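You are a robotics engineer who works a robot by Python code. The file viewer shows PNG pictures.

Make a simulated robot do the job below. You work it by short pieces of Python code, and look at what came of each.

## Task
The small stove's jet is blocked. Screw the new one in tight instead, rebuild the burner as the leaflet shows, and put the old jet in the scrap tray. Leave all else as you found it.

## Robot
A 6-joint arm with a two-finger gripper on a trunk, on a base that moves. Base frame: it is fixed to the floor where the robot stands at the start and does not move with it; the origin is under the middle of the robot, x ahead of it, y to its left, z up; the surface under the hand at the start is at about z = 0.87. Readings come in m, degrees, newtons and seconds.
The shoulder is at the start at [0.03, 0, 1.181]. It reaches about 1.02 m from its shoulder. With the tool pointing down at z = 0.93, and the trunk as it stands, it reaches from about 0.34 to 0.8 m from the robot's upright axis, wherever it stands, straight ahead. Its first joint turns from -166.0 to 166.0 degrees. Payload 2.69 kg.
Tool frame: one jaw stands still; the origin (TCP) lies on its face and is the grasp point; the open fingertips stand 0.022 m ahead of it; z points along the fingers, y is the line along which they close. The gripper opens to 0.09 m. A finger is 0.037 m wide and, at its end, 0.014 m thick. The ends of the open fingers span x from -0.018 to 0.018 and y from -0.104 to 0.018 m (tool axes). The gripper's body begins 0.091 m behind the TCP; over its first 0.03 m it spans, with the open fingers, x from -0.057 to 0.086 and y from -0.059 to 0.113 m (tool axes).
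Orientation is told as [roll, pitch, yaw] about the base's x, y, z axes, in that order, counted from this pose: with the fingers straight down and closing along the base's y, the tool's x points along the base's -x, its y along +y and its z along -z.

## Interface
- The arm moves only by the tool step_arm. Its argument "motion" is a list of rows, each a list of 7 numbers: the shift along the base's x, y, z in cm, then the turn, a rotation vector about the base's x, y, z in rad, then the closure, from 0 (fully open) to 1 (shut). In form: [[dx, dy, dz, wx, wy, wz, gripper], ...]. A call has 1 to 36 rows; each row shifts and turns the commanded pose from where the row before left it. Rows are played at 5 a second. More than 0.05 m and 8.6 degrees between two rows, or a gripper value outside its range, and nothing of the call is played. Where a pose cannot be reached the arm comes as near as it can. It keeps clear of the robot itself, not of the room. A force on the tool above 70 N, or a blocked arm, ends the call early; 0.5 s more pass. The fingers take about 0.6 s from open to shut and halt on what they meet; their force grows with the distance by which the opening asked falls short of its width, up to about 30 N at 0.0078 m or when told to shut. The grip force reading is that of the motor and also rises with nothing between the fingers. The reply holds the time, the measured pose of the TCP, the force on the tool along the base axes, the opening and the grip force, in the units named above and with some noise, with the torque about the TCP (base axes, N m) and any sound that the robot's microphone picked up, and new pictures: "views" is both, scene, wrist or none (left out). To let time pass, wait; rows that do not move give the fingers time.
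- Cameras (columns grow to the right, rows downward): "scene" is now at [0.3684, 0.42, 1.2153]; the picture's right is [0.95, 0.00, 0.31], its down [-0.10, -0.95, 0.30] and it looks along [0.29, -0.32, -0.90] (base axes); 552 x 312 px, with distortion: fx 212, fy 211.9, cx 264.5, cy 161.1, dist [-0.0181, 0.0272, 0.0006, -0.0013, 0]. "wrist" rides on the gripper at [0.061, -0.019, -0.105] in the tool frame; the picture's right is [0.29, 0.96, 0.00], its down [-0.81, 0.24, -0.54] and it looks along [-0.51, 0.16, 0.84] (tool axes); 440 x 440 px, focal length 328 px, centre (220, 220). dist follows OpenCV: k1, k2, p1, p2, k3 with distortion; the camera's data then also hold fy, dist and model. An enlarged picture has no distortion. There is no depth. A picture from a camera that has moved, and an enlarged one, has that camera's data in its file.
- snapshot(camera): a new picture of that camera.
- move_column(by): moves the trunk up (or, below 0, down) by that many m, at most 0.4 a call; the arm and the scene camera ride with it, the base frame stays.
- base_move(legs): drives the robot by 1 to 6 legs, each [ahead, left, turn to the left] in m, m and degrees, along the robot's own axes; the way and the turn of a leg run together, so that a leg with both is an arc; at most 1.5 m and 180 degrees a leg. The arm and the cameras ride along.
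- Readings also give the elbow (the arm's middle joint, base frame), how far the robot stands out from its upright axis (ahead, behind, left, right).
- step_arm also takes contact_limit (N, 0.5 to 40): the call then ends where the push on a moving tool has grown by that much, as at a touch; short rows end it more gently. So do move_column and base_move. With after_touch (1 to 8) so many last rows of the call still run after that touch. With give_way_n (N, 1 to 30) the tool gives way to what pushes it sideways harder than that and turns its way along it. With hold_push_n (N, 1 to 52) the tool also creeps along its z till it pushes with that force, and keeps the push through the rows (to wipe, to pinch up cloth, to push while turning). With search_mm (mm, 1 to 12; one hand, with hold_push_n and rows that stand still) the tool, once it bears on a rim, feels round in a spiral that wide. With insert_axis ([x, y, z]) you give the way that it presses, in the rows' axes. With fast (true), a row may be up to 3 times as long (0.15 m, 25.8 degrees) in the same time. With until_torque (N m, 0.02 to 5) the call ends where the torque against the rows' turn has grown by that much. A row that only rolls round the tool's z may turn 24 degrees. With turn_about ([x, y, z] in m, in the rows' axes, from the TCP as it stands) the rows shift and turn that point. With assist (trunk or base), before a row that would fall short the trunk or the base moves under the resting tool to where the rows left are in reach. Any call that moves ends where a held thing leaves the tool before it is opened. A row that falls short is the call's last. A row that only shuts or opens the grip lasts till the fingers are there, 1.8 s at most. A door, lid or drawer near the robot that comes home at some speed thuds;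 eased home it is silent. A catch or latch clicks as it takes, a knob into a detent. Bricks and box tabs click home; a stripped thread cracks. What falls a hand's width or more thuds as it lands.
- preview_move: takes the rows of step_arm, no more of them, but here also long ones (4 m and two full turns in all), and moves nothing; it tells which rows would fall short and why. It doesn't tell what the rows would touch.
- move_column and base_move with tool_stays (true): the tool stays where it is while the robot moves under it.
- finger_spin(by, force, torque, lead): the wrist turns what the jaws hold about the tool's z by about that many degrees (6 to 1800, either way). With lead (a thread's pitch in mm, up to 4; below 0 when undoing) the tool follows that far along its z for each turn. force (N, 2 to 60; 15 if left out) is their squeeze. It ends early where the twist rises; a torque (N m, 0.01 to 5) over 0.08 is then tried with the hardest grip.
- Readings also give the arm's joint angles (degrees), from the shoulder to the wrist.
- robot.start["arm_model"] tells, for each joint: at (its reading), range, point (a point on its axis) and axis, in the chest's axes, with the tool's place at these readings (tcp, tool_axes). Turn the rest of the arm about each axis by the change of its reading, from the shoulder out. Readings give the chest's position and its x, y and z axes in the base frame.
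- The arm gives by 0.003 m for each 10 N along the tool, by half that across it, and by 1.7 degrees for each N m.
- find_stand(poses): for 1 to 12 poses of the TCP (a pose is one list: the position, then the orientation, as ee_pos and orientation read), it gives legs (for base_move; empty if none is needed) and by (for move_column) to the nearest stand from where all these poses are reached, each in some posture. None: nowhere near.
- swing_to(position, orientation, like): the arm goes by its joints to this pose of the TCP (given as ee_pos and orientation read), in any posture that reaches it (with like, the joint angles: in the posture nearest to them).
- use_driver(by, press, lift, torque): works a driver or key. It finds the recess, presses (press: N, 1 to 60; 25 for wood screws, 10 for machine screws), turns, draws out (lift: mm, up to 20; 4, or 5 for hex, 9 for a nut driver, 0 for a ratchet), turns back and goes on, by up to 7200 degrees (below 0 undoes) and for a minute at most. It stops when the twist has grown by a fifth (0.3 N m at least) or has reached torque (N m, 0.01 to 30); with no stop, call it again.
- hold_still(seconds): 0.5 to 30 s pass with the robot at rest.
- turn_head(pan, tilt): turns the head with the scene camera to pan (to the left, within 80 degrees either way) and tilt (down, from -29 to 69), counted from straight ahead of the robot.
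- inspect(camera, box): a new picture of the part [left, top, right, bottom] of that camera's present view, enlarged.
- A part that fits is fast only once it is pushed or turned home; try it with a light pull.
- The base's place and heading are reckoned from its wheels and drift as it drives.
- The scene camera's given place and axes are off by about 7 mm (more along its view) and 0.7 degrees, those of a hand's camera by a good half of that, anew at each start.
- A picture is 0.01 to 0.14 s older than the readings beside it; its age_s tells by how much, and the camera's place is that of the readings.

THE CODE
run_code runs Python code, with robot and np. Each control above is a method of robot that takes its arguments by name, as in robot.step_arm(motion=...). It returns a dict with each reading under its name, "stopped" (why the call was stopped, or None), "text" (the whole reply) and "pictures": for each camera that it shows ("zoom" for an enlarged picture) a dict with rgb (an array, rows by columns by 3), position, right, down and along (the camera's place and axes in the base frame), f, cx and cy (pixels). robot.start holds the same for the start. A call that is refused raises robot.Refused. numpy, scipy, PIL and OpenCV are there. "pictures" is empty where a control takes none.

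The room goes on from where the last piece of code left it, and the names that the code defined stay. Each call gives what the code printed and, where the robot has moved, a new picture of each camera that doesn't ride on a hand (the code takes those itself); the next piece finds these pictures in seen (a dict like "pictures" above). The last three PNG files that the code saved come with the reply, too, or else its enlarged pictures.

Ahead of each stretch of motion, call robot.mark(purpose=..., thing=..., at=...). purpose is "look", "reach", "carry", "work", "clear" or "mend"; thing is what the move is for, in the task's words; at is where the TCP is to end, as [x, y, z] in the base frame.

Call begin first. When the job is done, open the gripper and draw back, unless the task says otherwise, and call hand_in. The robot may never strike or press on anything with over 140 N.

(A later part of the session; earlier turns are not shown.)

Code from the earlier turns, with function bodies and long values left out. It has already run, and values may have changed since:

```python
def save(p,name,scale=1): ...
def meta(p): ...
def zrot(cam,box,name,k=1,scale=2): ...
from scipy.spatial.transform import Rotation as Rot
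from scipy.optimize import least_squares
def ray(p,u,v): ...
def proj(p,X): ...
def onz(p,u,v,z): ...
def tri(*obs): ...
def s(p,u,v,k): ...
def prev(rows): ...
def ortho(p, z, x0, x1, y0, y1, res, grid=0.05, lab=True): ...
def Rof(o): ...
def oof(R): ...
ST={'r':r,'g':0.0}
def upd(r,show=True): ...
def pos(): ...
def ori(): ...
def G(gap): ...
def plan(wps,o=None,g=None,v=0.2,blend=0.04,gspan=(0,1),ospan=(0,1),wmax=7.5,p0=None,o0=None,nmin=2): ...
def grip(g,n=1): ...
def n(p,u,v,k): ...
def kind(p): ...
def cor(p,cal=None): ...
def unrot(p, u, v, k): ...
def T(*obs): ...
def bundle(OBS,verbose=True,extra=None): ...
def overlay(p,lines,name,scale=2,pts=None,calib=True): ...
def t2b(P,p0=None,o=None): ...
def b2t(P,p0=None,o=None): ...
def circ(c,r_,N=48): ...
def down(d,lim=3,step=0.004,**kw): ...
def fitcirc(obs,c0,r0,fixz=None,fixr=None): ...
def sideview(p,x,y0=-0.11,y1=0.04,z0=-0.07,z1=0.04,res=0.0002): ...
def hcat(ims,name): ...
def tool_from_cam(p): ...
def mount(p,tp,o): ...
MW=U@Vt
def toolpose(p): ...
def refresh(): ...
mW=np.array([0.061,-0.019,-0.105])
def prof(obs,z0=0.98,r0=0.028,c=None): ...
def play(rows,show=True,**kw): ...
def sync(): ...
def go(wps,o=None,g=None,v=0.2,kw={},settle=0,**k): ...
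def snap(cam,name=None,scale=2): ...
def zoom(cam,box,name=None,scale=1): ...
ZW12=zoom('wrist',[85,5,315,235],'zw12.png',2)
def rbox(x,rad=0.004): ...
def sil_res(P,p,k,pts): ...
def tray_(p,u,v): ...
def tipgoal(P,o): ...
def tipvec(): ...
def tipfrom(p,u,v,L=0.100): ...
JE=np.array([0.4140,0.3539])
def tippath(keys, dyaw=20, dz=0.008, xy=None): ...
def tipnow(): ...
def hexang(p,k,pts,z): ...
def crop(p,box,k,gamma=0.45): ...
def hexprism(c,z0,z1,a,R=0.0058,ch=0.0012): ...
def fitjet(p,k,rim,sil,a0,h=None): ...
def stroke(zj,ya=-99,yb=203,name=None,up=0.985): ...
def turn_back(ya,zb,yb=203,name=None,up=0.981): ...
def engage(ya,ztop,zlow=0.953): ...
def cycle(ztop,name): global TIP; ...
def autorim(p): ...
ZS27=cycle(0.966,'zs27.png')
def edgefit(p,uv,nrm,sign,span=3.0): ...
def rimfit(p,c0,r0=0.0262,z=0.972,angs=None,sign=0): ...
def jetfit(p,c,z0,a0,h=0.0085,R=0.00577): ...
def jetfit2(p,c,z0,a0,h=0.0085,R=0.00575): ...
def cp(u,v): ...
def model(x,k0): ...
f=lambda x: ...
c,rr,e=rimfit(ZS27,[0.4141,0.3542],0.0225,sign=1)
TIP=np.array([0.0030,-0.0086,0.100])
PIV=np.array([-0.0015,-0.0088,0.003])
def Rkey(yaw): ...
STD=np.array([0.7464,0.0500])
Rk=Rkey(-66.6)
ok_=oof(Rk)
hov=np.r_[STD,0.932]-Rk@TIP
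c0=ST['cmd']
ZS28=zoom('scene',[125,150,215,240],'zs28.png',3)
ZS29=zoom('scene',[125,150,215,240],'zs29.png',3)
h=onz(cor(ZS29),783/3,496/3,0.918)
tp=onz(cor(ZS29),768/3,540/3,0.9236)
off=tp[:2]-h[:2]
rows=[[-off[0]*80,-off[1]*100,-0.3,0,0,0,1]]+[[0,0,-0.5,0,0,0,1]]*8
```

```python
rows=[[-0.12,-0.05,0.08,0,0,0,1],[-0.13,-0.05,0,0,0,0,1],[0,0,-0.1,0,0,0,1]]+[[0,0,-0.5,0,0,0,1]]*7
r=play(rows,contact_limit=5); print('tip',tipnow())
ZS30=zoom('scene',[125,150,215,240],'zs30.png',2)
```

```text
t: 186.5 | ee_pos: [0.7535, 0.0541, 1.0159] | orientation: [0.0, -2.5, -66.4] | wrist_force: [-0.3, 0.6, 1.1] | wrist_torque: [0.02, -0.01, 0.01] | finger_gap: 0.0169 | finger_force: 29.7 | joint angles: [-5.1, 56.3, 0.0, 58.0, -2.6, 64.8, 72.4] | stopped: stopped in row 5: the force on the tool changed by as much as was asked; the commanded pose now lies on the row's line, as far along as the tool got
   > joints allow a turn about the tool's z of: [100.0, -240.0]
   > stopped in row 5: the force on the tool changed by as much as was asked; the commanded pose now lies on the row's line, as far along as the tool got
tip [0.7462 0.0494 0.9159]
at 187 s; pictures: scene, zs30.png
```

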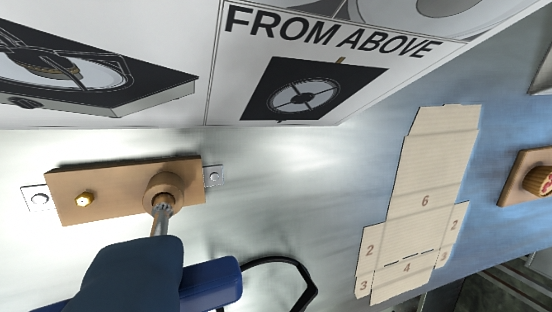

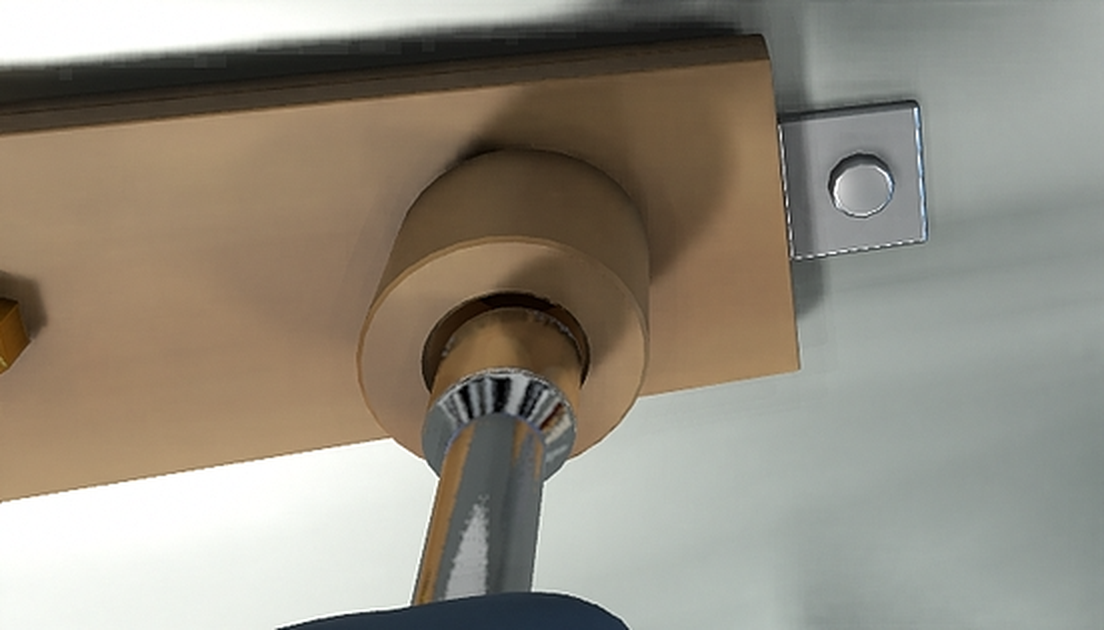

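```python
play([[0.04,0.07,0.03,0,0,0,1]],show=False)
r=play([[0,0,0,0,0,0,1]]*8,hold_push_n=5,search_mm=2,insert_axis=[0,0,-1]); print('tip',tipnow())
```

```text
t: 193.5 | ee_pos: [0.754, 0.0553, 0.9831] | orientation: [-1.1, -2.6, -66.1] | wrist_force: [-0.3, 0.6, 0.6] | wrist_torque: [0.05, -0.06, -0.03] | finger_gap: 0.0169 | finger_force: 30.1 | joint angles: [-5.2, 59.3, 0.0, 56.9, -3.1, 63.9, 72.9] | stopped: stopped in row 8: it sank and bears again, or is held from two sides; the commanded pose is now the measured one
   > mean force: [-0.14, -0.11, 1.59]
   > joints allow a turn about the tool's z of: [100.0, -240.0]
   > the tool went since the first touch: [0.0018, -0.0001, -0.031]
   > stopped in row 8: it sank and bears again, or is held from two sides; the commanded pose is now the measured one
tip [0.745  0.0496 0.8833]
at 193 s; pictures: scene
```

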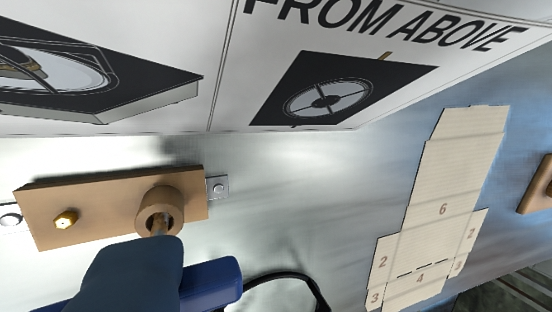

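```python
tyD=Rof(ori())[:,1]
robot.mark(purpose='clear',thing='socket key',at=(ST['cmd']+[0,0,0.06]).tolist())
grip(G(0.034))
TH=45.; oJ=[0,-TH,54]; RJ=Rof(oJ)
dv=np.array([np.sin(np.radians(TH)),0,np.cos(np.radians(TH))]); hv=np.array([dv[2],0,-dv[0]])
CORN=0.0286*dv-0.0015*hv   # on the jet's axis, level with the fixed finger's lowest corner
def cornergoal(xy,z,ygap=0.0065,R=None): return np.r_[xy,z]-(RJ if R is None else R)@(CORN+[0,-ygap,0])
hov=cornergoal(JE,0.985); print(hov)
c0=ST['cmd']; wps=[c0+0.002*tyD+[0,0,0.075],[0.55,0.2,1.07],hov+[0,0,0.04],hov]
rows=plan(wps,o=oJ,g=G(0.016),gspan=(0.25,0.8),ospan=(0.14,0.85),v=0.2,blend=0.04,p0=c0,o0=oof(ST['cmdR']))
print(len(rows),robot.preview_move(motion=[[float(x) for x in q] for q in rows])['text'])
```

```text
t: 194.0 | ee_pos: [0.755, 0.056, 0.9835] | orientation: [-1.1, -2.5, -66.2] | wrist_force: [-0.5, 0.3, -0.4] | wrist_torque: [0.01, 0.01, -0.03] | finger_gap: 0.0342 | finger_force: 0.0 | joint angles: [-5.2, 59.5, 0.0, 56.6, -3.1, 64.0, 72.8]
   > mean force: [-0.15, 0.22, 0.02]
   > joints allow a turn about the tool's z of: [100.0, -240.0]
[0.4079 0.3565 1.0136]
29 every row is in reach
at 194 s; pictures: scene
```

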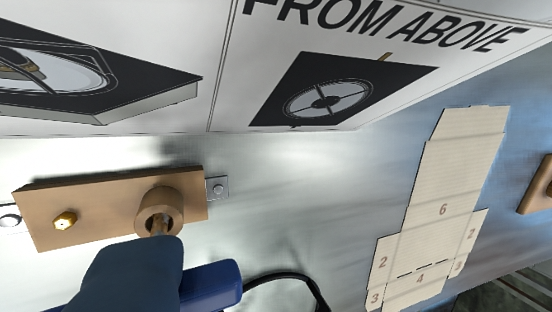

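```python
robot.mark(purpose='reach',thing='old jet',at=cornergoal(JE,0.962).tolist())
play(rows+[[0,0,0,0,0,0,rows[-1][6]]]); print(ST['cmd'],refresh())
W31=snap('wrist','w31.png'); ZW31=zoom('wrist',[130,95,290,255],'zw31.png',2); S31=snap('scene','s31.png',2)
```

```text
t: 201.1 | ee_pos: [0.4096, 0.3569, 1.0141] | orientation: [-0.1, -44.8, 54.1] | wrist_force: [0.5, 0.4, 0.2] | wrist_torque: [0.03, -0.01, -0.02] | finger_gap: 0.0163 | finger_force: 0.1 | joint angles: [-38.4, 25.3, 0.0, 137.9, 157.2, 29.0, -171.1]
   > joints allow a turn about the tool's z of: [340.0, 0.0]
[0.4079 0.3565 1.0136] (array([0.4078, 0.3568, 1.0134]), array([ -0.2026, -44.8689,  54.1237]))
at 201 s; pictures: scene, w31.png, zw31.png, s31.png
```

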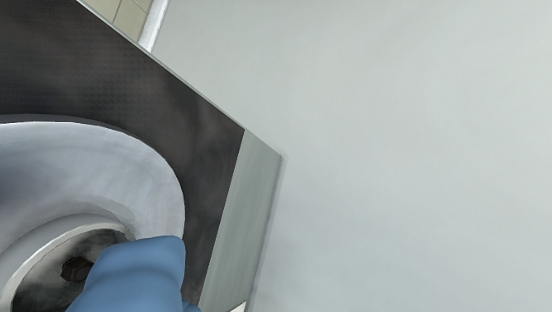

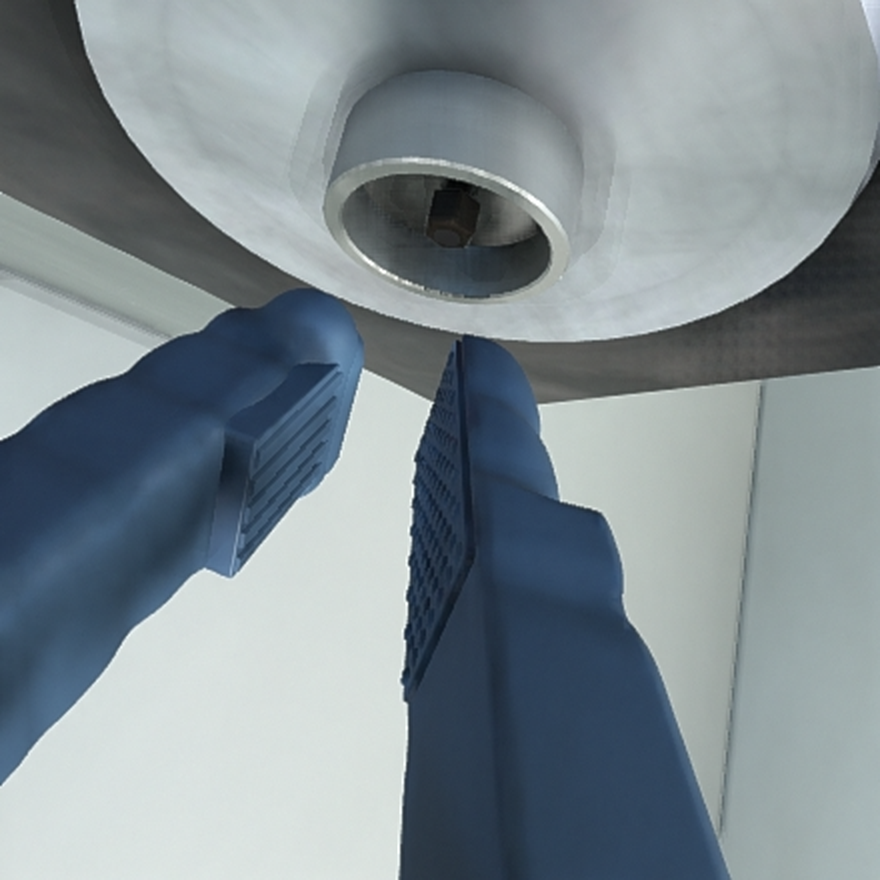

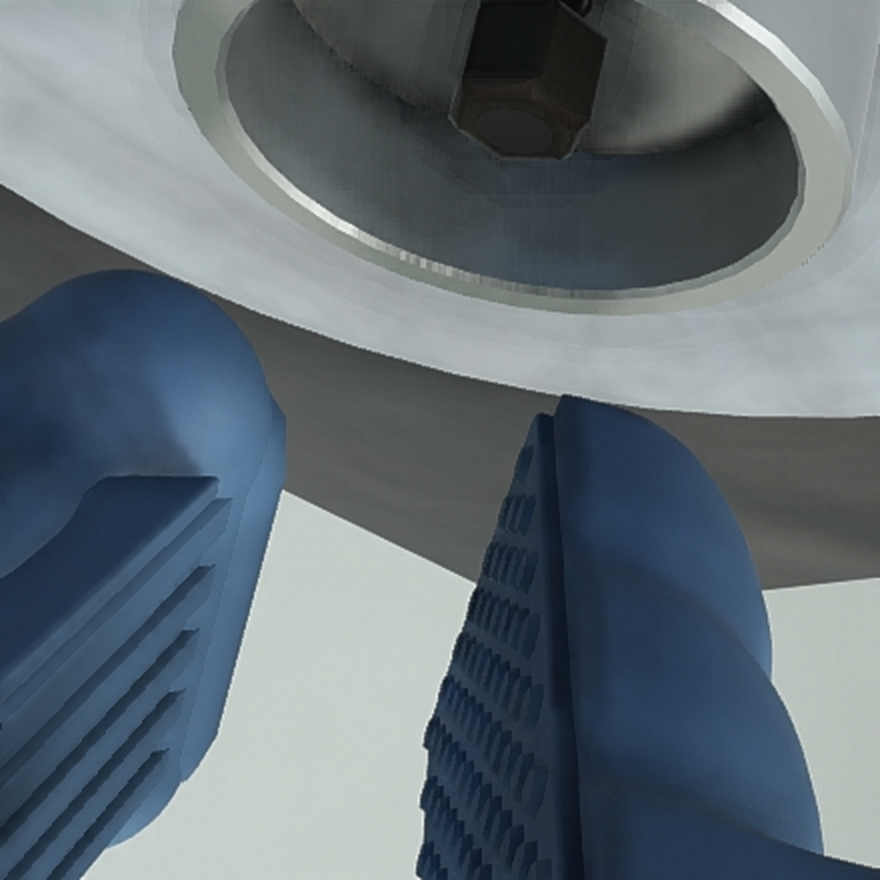

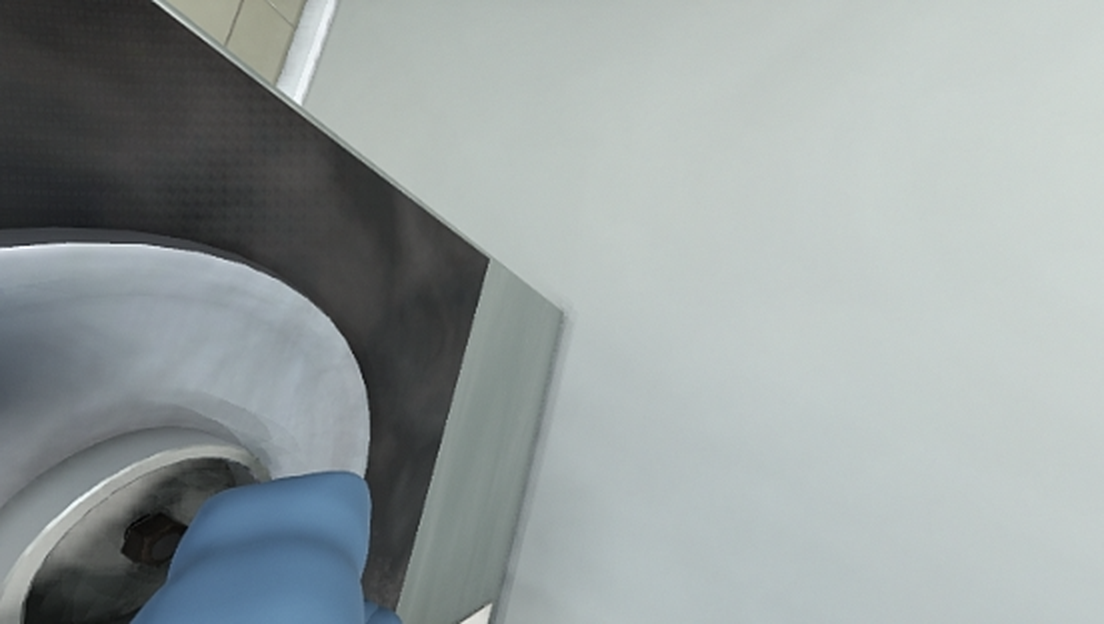

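```python
print(robot.preview_move(motion=[[0,0,-0.5,0,0,0,ST['g']]]*6)['text'])
print(robot.preview_move(motion=[[0,0,1,0,0,0,ST['g']]]*6)['text'])
ZW31b=zoom('wrist',[150,60,300,210],'zw31b.png',2); ZS31=zoom('scene',[0,205,180,312],'zs31.png',3)
crop(ZW31b,(150,90,300,220),6).save('a.png')
```

```text
every row is in reach
every row is in reach
at 201 s; pictures: scene, zw31b.png, zs31.png, a.png
```

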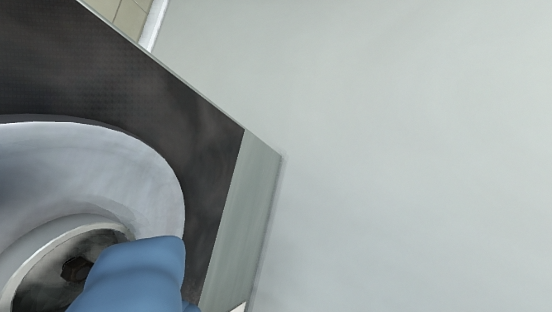

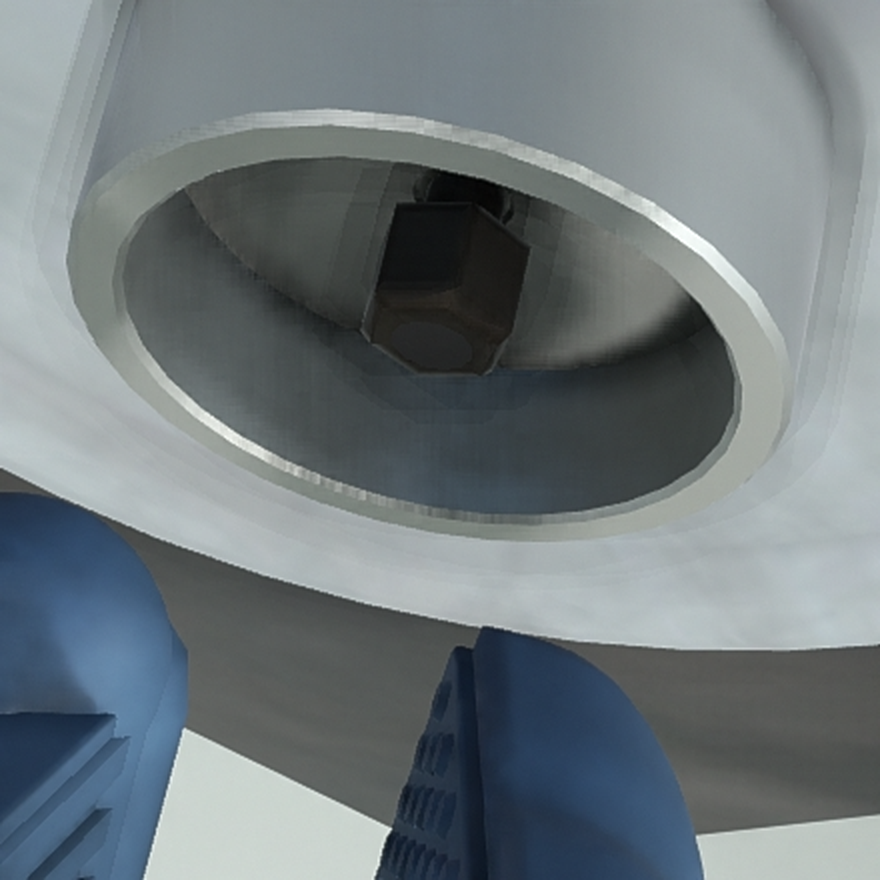

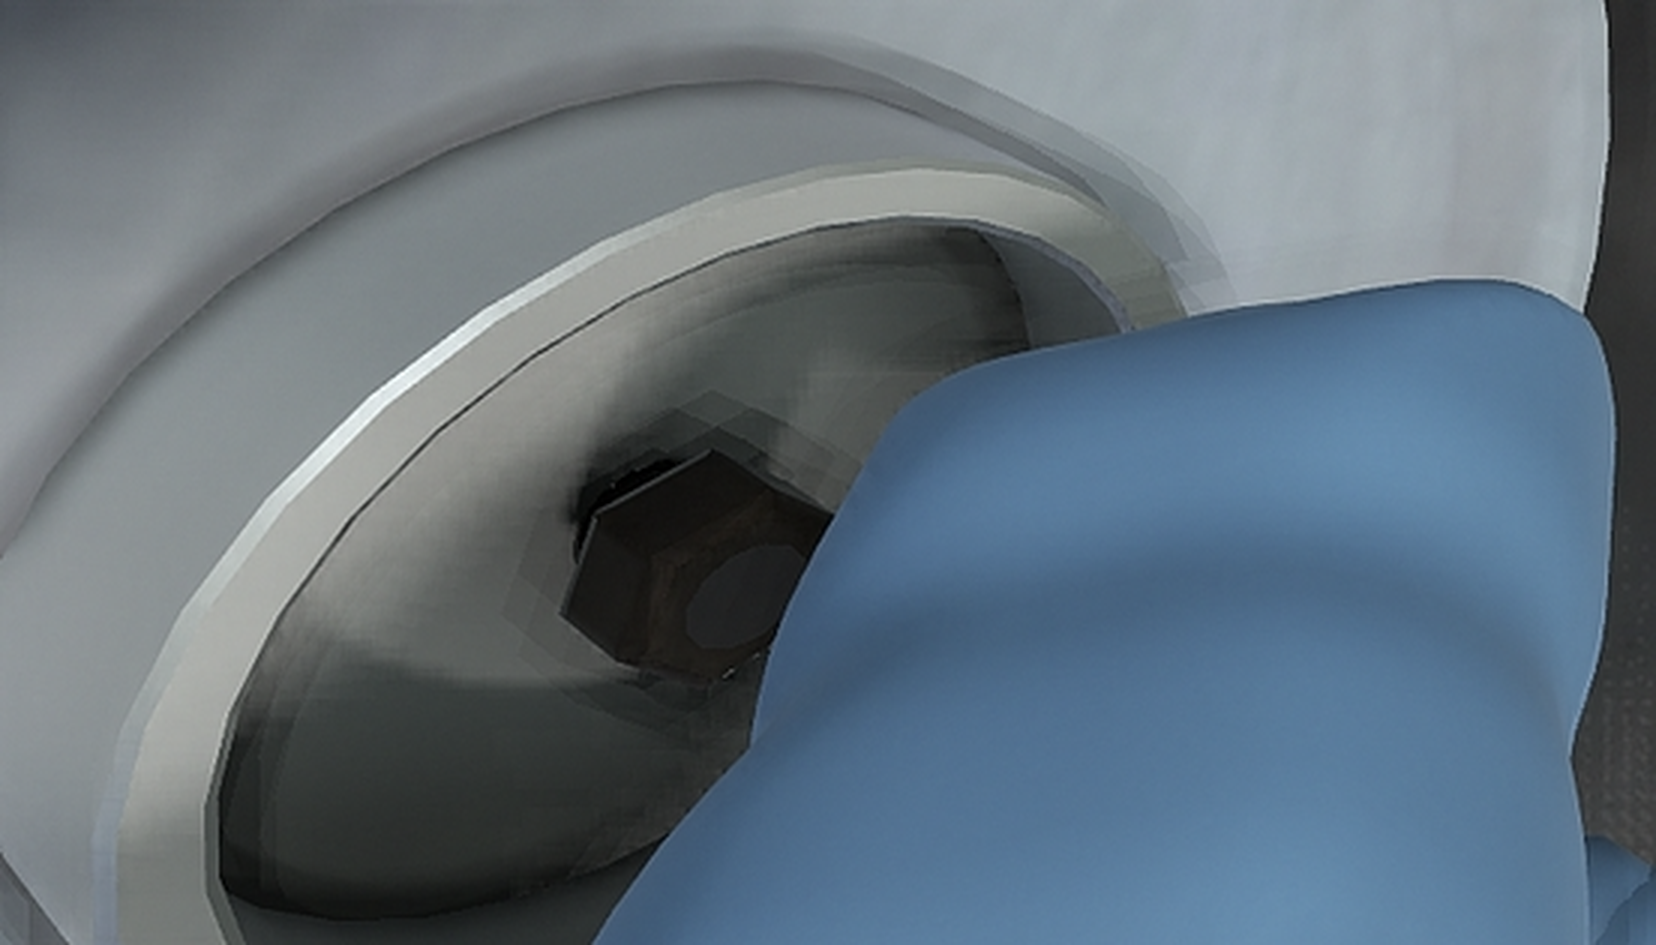

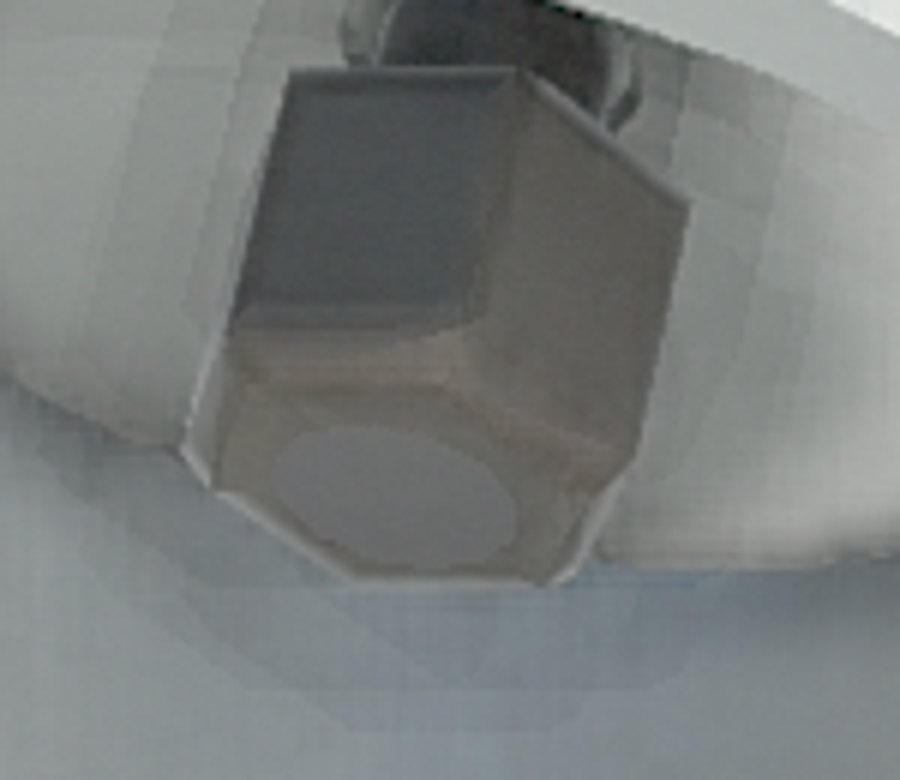

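```python
def meanpose(N=6):
    P=[];Rs=[]
    for i in range(N):
        p=robot.snapshot(camera='wrist')['pictures']['wrist']; t_,o_=toolpose(p); P.append(t_); Rs.append(o_)
    return np.mean(P,0),np.mean(Rs,0),np.std(P,0)
print(meanpose())
# wrist camera fixed in the tool frame
def wtool(p):
    q=dict(p); q['position']=mW.copy(); q['right'],q['down'],q['along']=MW.T; return cor(q)
def stool(p):
    q=dict(p); q['position']=np.array([-0.0316,0.0825,-0.0675]); Rt=Rof(p['o']); 
    for k_ in('right','down','along'): q[k_]=np.array(p[k_])@Rt
    return cor(q)
Hm=np.stack([hv,[0,1,0],dv],0)  # tool -> (h,y,d)
X,e=tri((wtool(ZW31b),432/2,346/2),(stool(ZS31),752/3,597/3)); print('jet top',Hm@X,e)
def planept(q,u,v,axis,val):
    o_,d=ray(q,u,v); o_,d=Hm@o_,Hm@d; return o_+d*(val-o_[axis])/d[axis]
def rim_tool(obs,x0):
    f=lambda x:[np.linalg.norm(planept(q,u/k,v/k,2,x[2])[:2]-x[:2])*1000-22.4 for q,k,pts in obs for u,v in pts]
    s_=least_squares(f,x0,x_scale=1e-3); return s_.x,np.round(s_.fun,1)
rimW=[(122,275),(150,207),(250,163),(350,156),(500,185),(620,240),(710,315),(741,390),(700,475),(600,517),(500,522),(330,487),(200,415),(135,340)]
print('rim (wrist only)',rim_tool([(wtool(ZW31b),2,rimW)],[0,-0.006,0.042]))
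print('rim (both)',rim_tool([(wtool(ZW31b),2,rimW),(stool(ZS31),3,[(205,830),(280,620),(435,432),(635,295),(900,215),(1050,250)])],[0,-0.006,0.042]))
q=wtool(ZW31b)
for nm,(u,v) in {'body corner':(482,627),'pad corner':(457,647),'fixed outer1':(600,668),'fixed outer2':(680,770),'ball bottom':(20,492),'ball inner':(187,660)}.items():
    print(nm,[planept(q,u/2,v/2,0,h_)*1000 for h_ in (-0.0025,)])
q=wtool(ZW31)
for nm,(u,v) in {'ball bottom':(140,269),'ball in1':(230,310),'ball in2':(272,400),'flat':(286,440),'ball out':(40,305),'f':(565,395),'f2':(680,440),'f3':(750,550),'f4':(772,650)}.items():
    print(nm,[planept(q,u/2,v/2,0,h_)*1000 for h_ in (-0.0025,0.003)])
```

```text
(array([0.4078, 0.3568, 1.0134]), array([ -0.2026, -44.8689,  54.1237]), array([0., 0., 0.]))
jet top [ 0.0017 -0.0066  0.0422] [0.3, 0.3]
rim (wrist only) (array([ 0.0018, -0.0064,  0.0407]), array([-0.3,  0.2,  0.2,  0.2, -0.1, -0.2,  0. , -0.1, -0.1,  0.1,  0.1,
        0.2, -0. , -0.2]))
rim (both) (array([ 0.0016, -0.0066,  0.0407]), array([-0.5,  0.1,  0.1,  0.2,  0. , -0. ,  0.2,  0.1,  0.1,  0.2,  0.1,
        0.1, -0.2, -0.4, -0.3, -0.5, -0.3, -0.3, -0. , -0.3]))
body corner [array([-2.5   ,  2.1346, 24.6168])]
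pad corner [array([-2.5   ,  0.6736, 22.6081])]
fixed outer1 [array([-2.5   , 11.2411, 24.0718])]
fixed outer2 [array([-2.5   , 18.5359, 18.1482])]
ball bottom [array([ -2.5   , -31.5176,  24.8249])]
ball inner [array([ -2.5   , -17.5866,  16.2076])]
ball bottom [array([ -2.5   , -30.7425,  25.0634]), array([  3.    , -30.2077,  22.6394])]
ball in1 [array([ -2.5   , -23.6604,  23.891 ]), array([  3.    , -23.4321,  21.5177])]
ball in2 [array([ -2.5   , -19.0148,  17.9246]), array([  3.    , -18.9874,  15.8094])]
flat [array([ -2.5   , -17.2962,  15.1968]), array([  3.    , -17.3431,  13.1997])]
ball out [array([ -2.5   , -36.8598,  20.1925]), array([  3.    , -36.0604,  17.9793])]
f [array([-2.5   ,  2.3592, 24.7241]), array([ 3.    ,  1.4619, 22.3149])]
f2 [array([-2.5   , 11.9136, 23.7548]), array([ 3.    , 10.603 , 21.3874])]
f3 [array([-2.5   , 19.0253, 16.587 ]), array([ 3.    , 17.4071, 14.5297])]
f4 [array([-2.5   , 22.1719,  9.2613]), array([ 3.    , 20.4175,  7.521 ])]
at 201 s; pictures: none, as the robot has not moved
```

```python
hW=RJ@hv; yW=RJ[:,1]; print(hW,yW)
d1=0.0028*hW-0.0005*yW
rows=[[*(d1*50)[:2],-0.4,0,0,0,G(0.010)]]*2+[[0,0,0,0,0,0,G(0.010)]]
play(rows)
r=down(0.018,lim=2.5,step=0.002); print(refresh())
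ZW32=zoom('wrist',[140,105,300,265],'zw32.png',2); ZS32=zoom('scene',[0,205,180,312],'zs32.png',2)
```

```text
[-0.5878 -0.809  -0.    ] [-0.809   0.5878  0.    ]
t: 201.8 | ee_pos: [0.4085, 0.3528, 1.0069] | orientation: [-0.1, -44.7, 54.0] | wrist_force: [-0.3, -0.8, 0.0] | wrist_torque: [-0.01, 0.01, 0.01] | finger_gap: 0.0105 | finger_force: 0.0 | joint angles: [-37.9, 26.2, 0.0, 138.4, 157.5, 30.3, -171.9]
   > joints allow a turn about the tool's z of: [340.0, 0.0]
t: 204.7 | ee_pos: [0.4084, 0.3533, 0.9883] | orientation: [0.5, -44.6, 53.6] | wrist_force: [-1.0, 0.3, 0.4] | wrist_torque: [-0.02, 0.01, -0.02] | finger_gap: 0.0105 | finger_force: 0.1 | joint angles: [-37.7, 29.2, 0.0, 138.3, 158.2, 33.0, -173.0]
   > joints allow a turn about the tool's z of: [340.0, 0.0]
(array([0.4078, 0.3543, 0.9875]), array([  0.4554, -44.6698,  53.5532]))
at 205 s; pictures: scene, zw32.png, zs32.png
```

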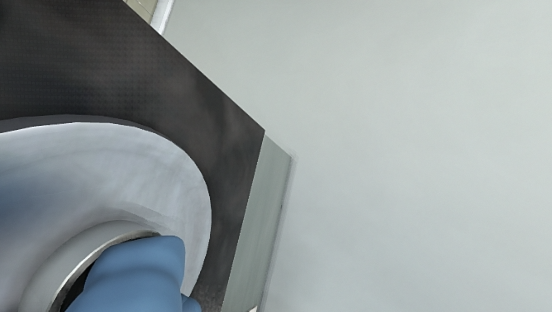

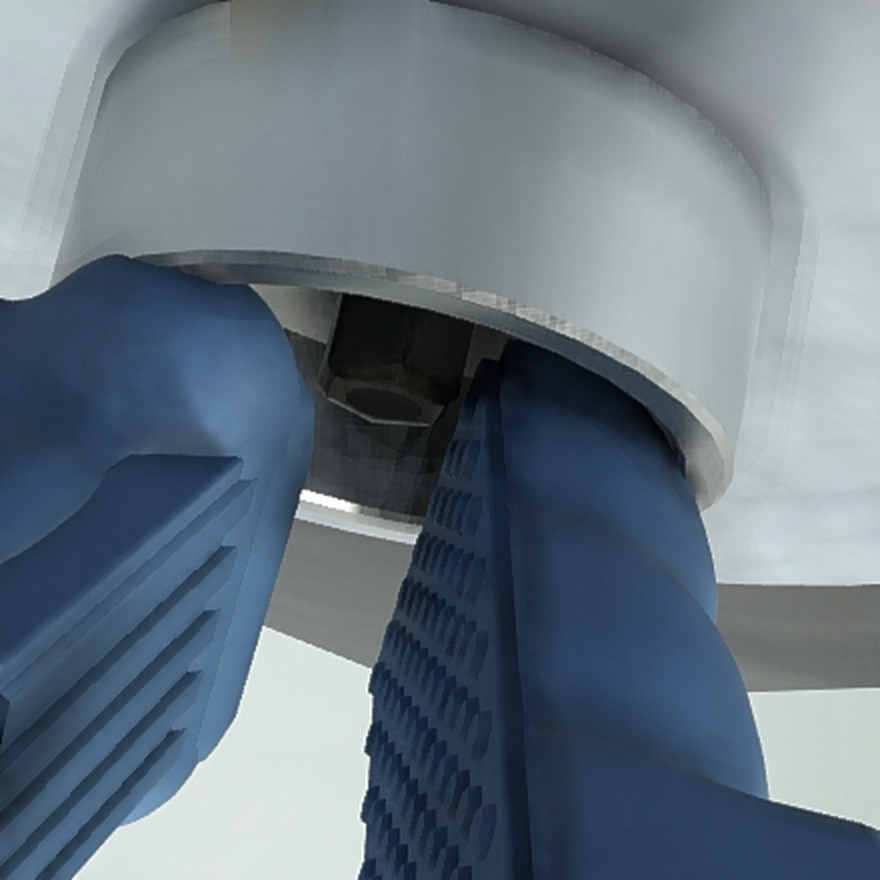

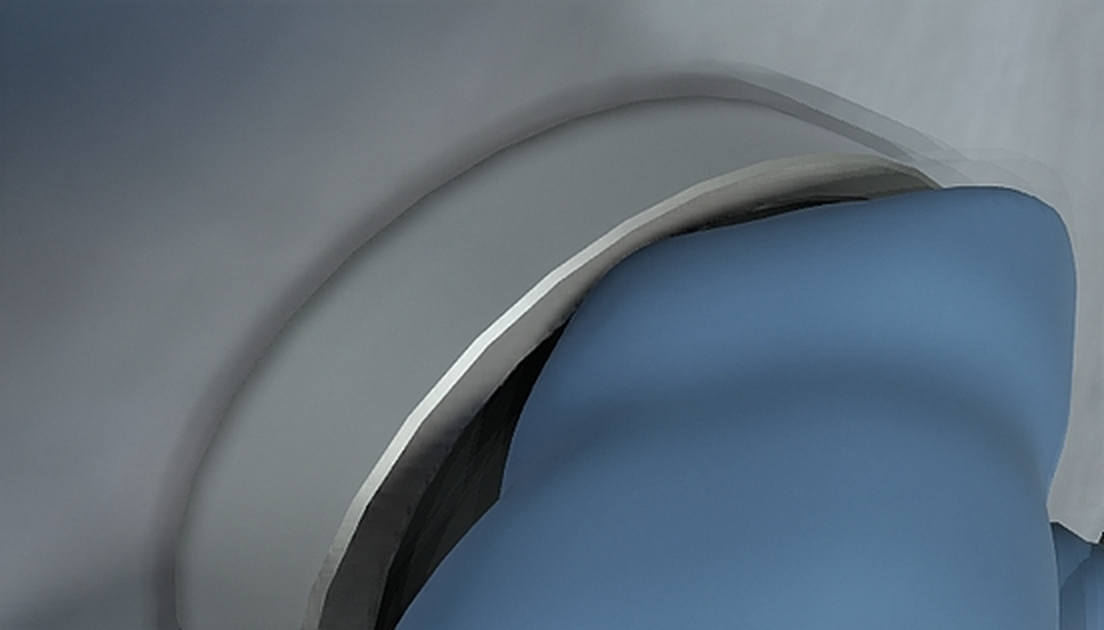

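```python
q=wtool(ZW32); print([planept(q,385/2,404/2,2,d_)*1000 for d_ in (0.0155,0.0163,0.017)])
print(Hm@b2t(np.r_[JE,0.970])*1000)
r=play([[0,0,0,0,0,0,G(0.003)]]); 
ZW33=zoom('wrist',[140,105,300,265],'zw33.png',2)
```

```text
[array([ 1.397 , -6.2648, 15.5   ]), array([-0.7247, -6.0562, 16.3   ]), array([-2.5812, -5.8737, 17.    ])]
[-3.4527 -5.3209 17.4717]
t: 205.4 | ee_pos: [0.4089, 0.3529, 0.986] | orientation: [0.6, -44.6, 53.6] | wrist_force: [0.2, 0.0, 0.9] | wrist_torque: [0.0, 0.02, -0.01] | finger_gap: 0.0029 | finger_force: 0.0 | joint angles: [-37.7, 29.3, 0.0, 138.2, 158.2, 32.9, -172.9]
   > mean force: [0.34, -0.23, 0.1]
   > joints allow a turn about the tool's z of: [340.0, 0.0]
at 205 s; pictures: scene, zw33.png
```

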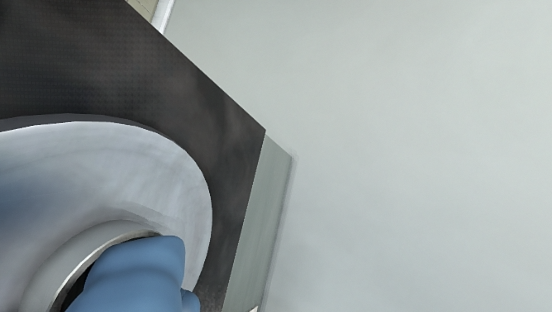

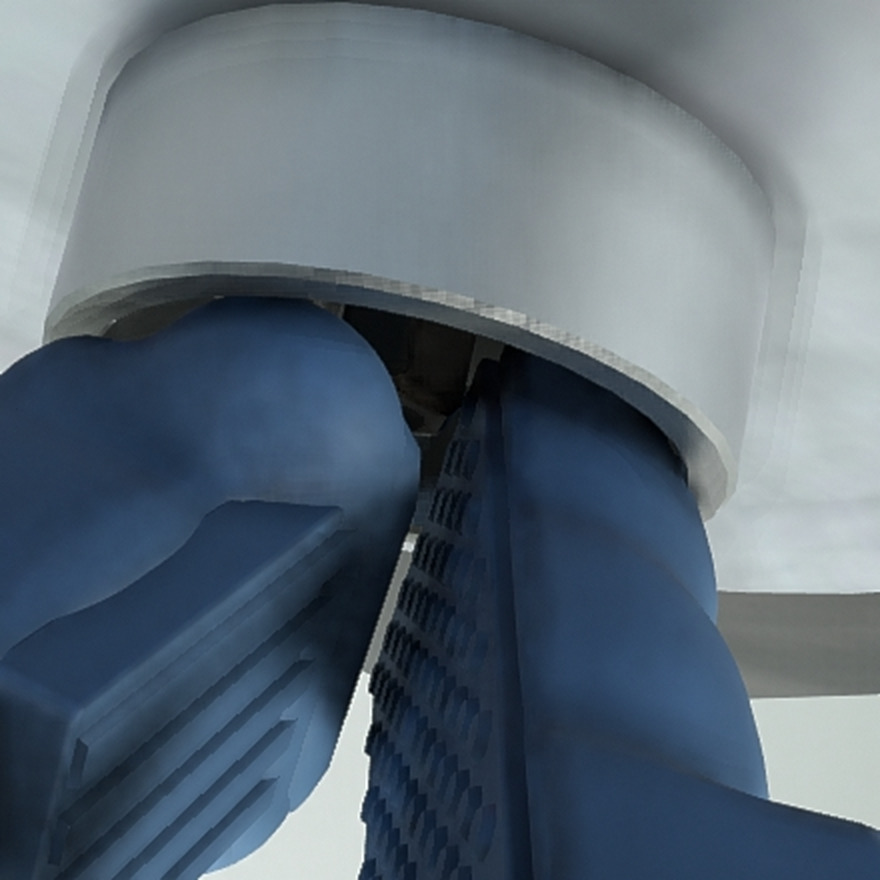

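```python
def xplane(p,u,v,x,k=2):
    o_,d=ray(wtool(p),u/k,v/k); return np.round((o_+d*(x-o_[0])/d[0])*1000,1)
for nm,p,pts in (('gap 16.3',ZW31,{'strip near a':(272,400,.0185),'strip near b':(286,425,.0185),'strip near c':(285,455,.0185),'strip far':(218,735,-.0185),'strip far2':(186,778,-.0185),'pad tip near':(217,478,.015),'ball far':(110,848,-.0185)}),
                 ('gap 10.5',ZW32,{'strip near a':(303,383,.0185),'strip near b':(314,405,.0185),'strip near c':(313,440,.0185),'strip far':(236,716,-.0185),'strip far2':(200,760,-.0185),'pad tip near':(240,458,.015),'ball far':(120,824,-.0185)}),
                 ('gap 2.9',ZW33,{'strip near a':(407,425,.0185),'strip near b':(420,452,.0185),'strip near c':(419,485,.0185),'strip far':(333,768,-.0185),'strip far2':(290,812,-.0185),'pad tip near':(342,508,.015),'ball far':(205,873,-.0185)}),
                 ('gap 40',ZW12,{'strip near a':(120,530,.0185),'strip near b':(135,550,.0185),'strip near c':(139,585,.0185),'strip far':(110,785,-.0185),'strip far2':(97,810,-.0185)})):
    print(nm)
    for k_,(u,v,x) in pts.items(): print('   ',k_,xplane(p,u,v,x))
print('fixed',xplane(ZW31,565,395,.0185),xplane(ZW31,540,414,.0185),xplane(ZW31,540,414,.016),xplane(ZW31,425,745,-.016))
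ZW33b=zoom('wrist',[170,150,250,230],'zw33b.png',2); crop(ZW33b,(0,0,440,440),2).save('a.png')
```

```text
gap 16.3
    strip near a [ 18.5 -18.9  -2.6]
    strip near b [ 18.5 -17.7  -5.7]
    strip near c [ 18.5 -17.3 -10. ]
    strip far [-18.5 -16.5  13.2]
    strip far2 [-18.5 -18.2   6.3]
    pad tip near [ 15.  -21.   -8.4]
    ball far [-18.5 -22.2  -4.3]
gap 10.5
    strip near a [ 18.5 -13.1  -4.8]
    strip near b [ 18.5 -12.2  -7.5]
    strip near c [ 18.5 -12.  -12.3]
    strip far [-18.5 -10.2  10.6]
    strip far2 [-18.5 -12.3   3.7]
    pad tip near [ 15.  -15.8 -10.2]
    ball far [-18.5 -17.1  -6.1]
gap 2.9
    strip near a [18.5 -6.2 -6.7]
    strip near b [ 18.5  -5.3 -10. ]
    strip near c [ 18.5  -5.3 -14.4]
    strip far [-18.5  -1.8   6.9]
    strip far2 [-18.5  -4.8  -0. ]
    pad tip near [ 15.   -9.2 -13.1]
    ball far [-18.5 -10.4  -9.3]
gap 40
    strip near a [ 18.5 -42.4   2.9]
    strip near b [ 18.5 -40.2  -0.6]
    strip near c [ 18.5 -38.   -7.6]
    strip far [-18.5 -42.5  16.7]
    strip far2 [-18.5 -42.4  11.1]
fixed [18.5  1.2 12.1] [18.5 -0.8  7.4] [16.   0.1 13.5] [-16.    0.3  15.4]
at 205 s; pictures: zw33b.png, a.png
```

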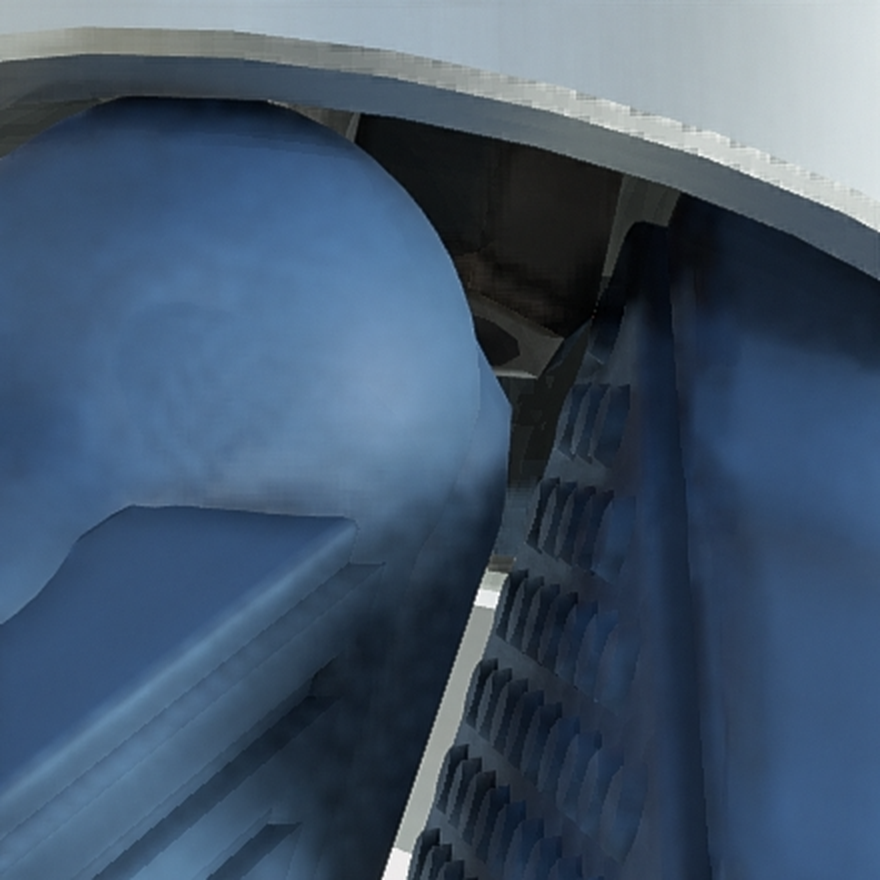

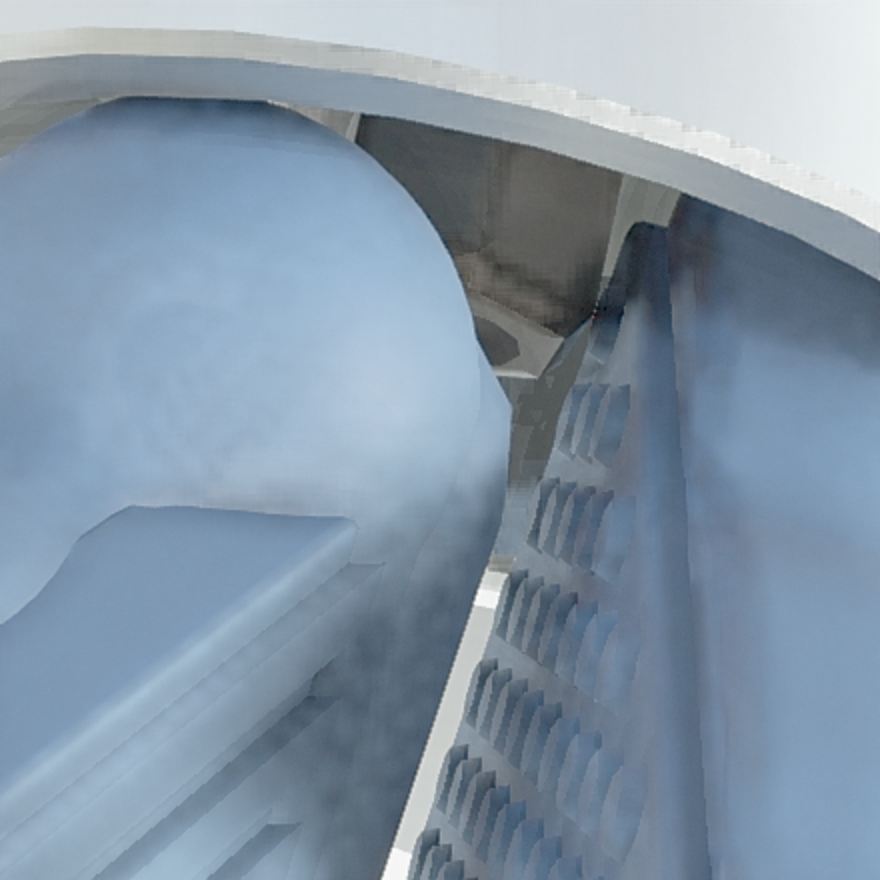

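```python
robot.mark(purpose='mend',thing='old jet',at=(ST['cmd']-0.011*hW).tolist())
grip(G(0.0125))
rows=[[*(-0.001*hW*100),0,0,0,ST['g']]]*12
print(robot.preview_move(motion=[[float(x) for x in q] for q in rows])['text'])
p0=pos().copy()
r=play(rows,contact_limit=2.5); print(refresh(), 'went',(pos()-p0)@hW)
ZW34=zoom('wrist',[140,105,300,265],'zw34.png',2); ZS34=zoom('scene',[0,205,180,312],'zs34.png',2)
```

```text
t: 206.2 | ee_pos: [0.4064, 0.3533, 0.9881] | orientation: [0.6, -44.6, 53.6] | wrist_force: [-0.3, -1.0, 1.0] | wrist_torque: [-0.04, -0.03, 0.0] | finger_gap: 0.0126 | finger_force: 0.3 | joint angles: [-37.8, 29.2, 0.0, 138.2, 158.3, 32.7, -172.9]
   > mean force: [0.06, -0.34, 0.33]
   > joints allow a turn about the tool's z of: [340.0, 0.0]
every row is in reach
t: 207.5 | ee_pos: [0.41, 0.3553, 0.9872] | orientation: [0.5, -44.6, 53.6] | wrist_force: [-0.1, -0.4, 0.6] | wrist_torque: [0.02, -0.03, -0.04] | finger_gap: 0.0126 | finger_force: 0.0 | joint angles: [-37.8, 29.4, 0.0, 137.7, 158.1, 32.4, -172.7] | stopped: stopped in row 4: the force on the tool changed by as much as was asked; the commanded pose now lies on the row's line, as far along as the tool got
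   > joints allow a turn about the tool's z of: [340.0, 0.0]
   > stopped in row 4: the force on the tool changed by as much as was asked; the commanded pose now lies on the row's line, as far along as the tool got
(array([0.4094, 0.3542, 0.9887]), array([  0.3784, -44.4046,  53.7261])) went -0.002541062902299869
at 208 s; pictures: scene, zw34.png, zs34.png
```

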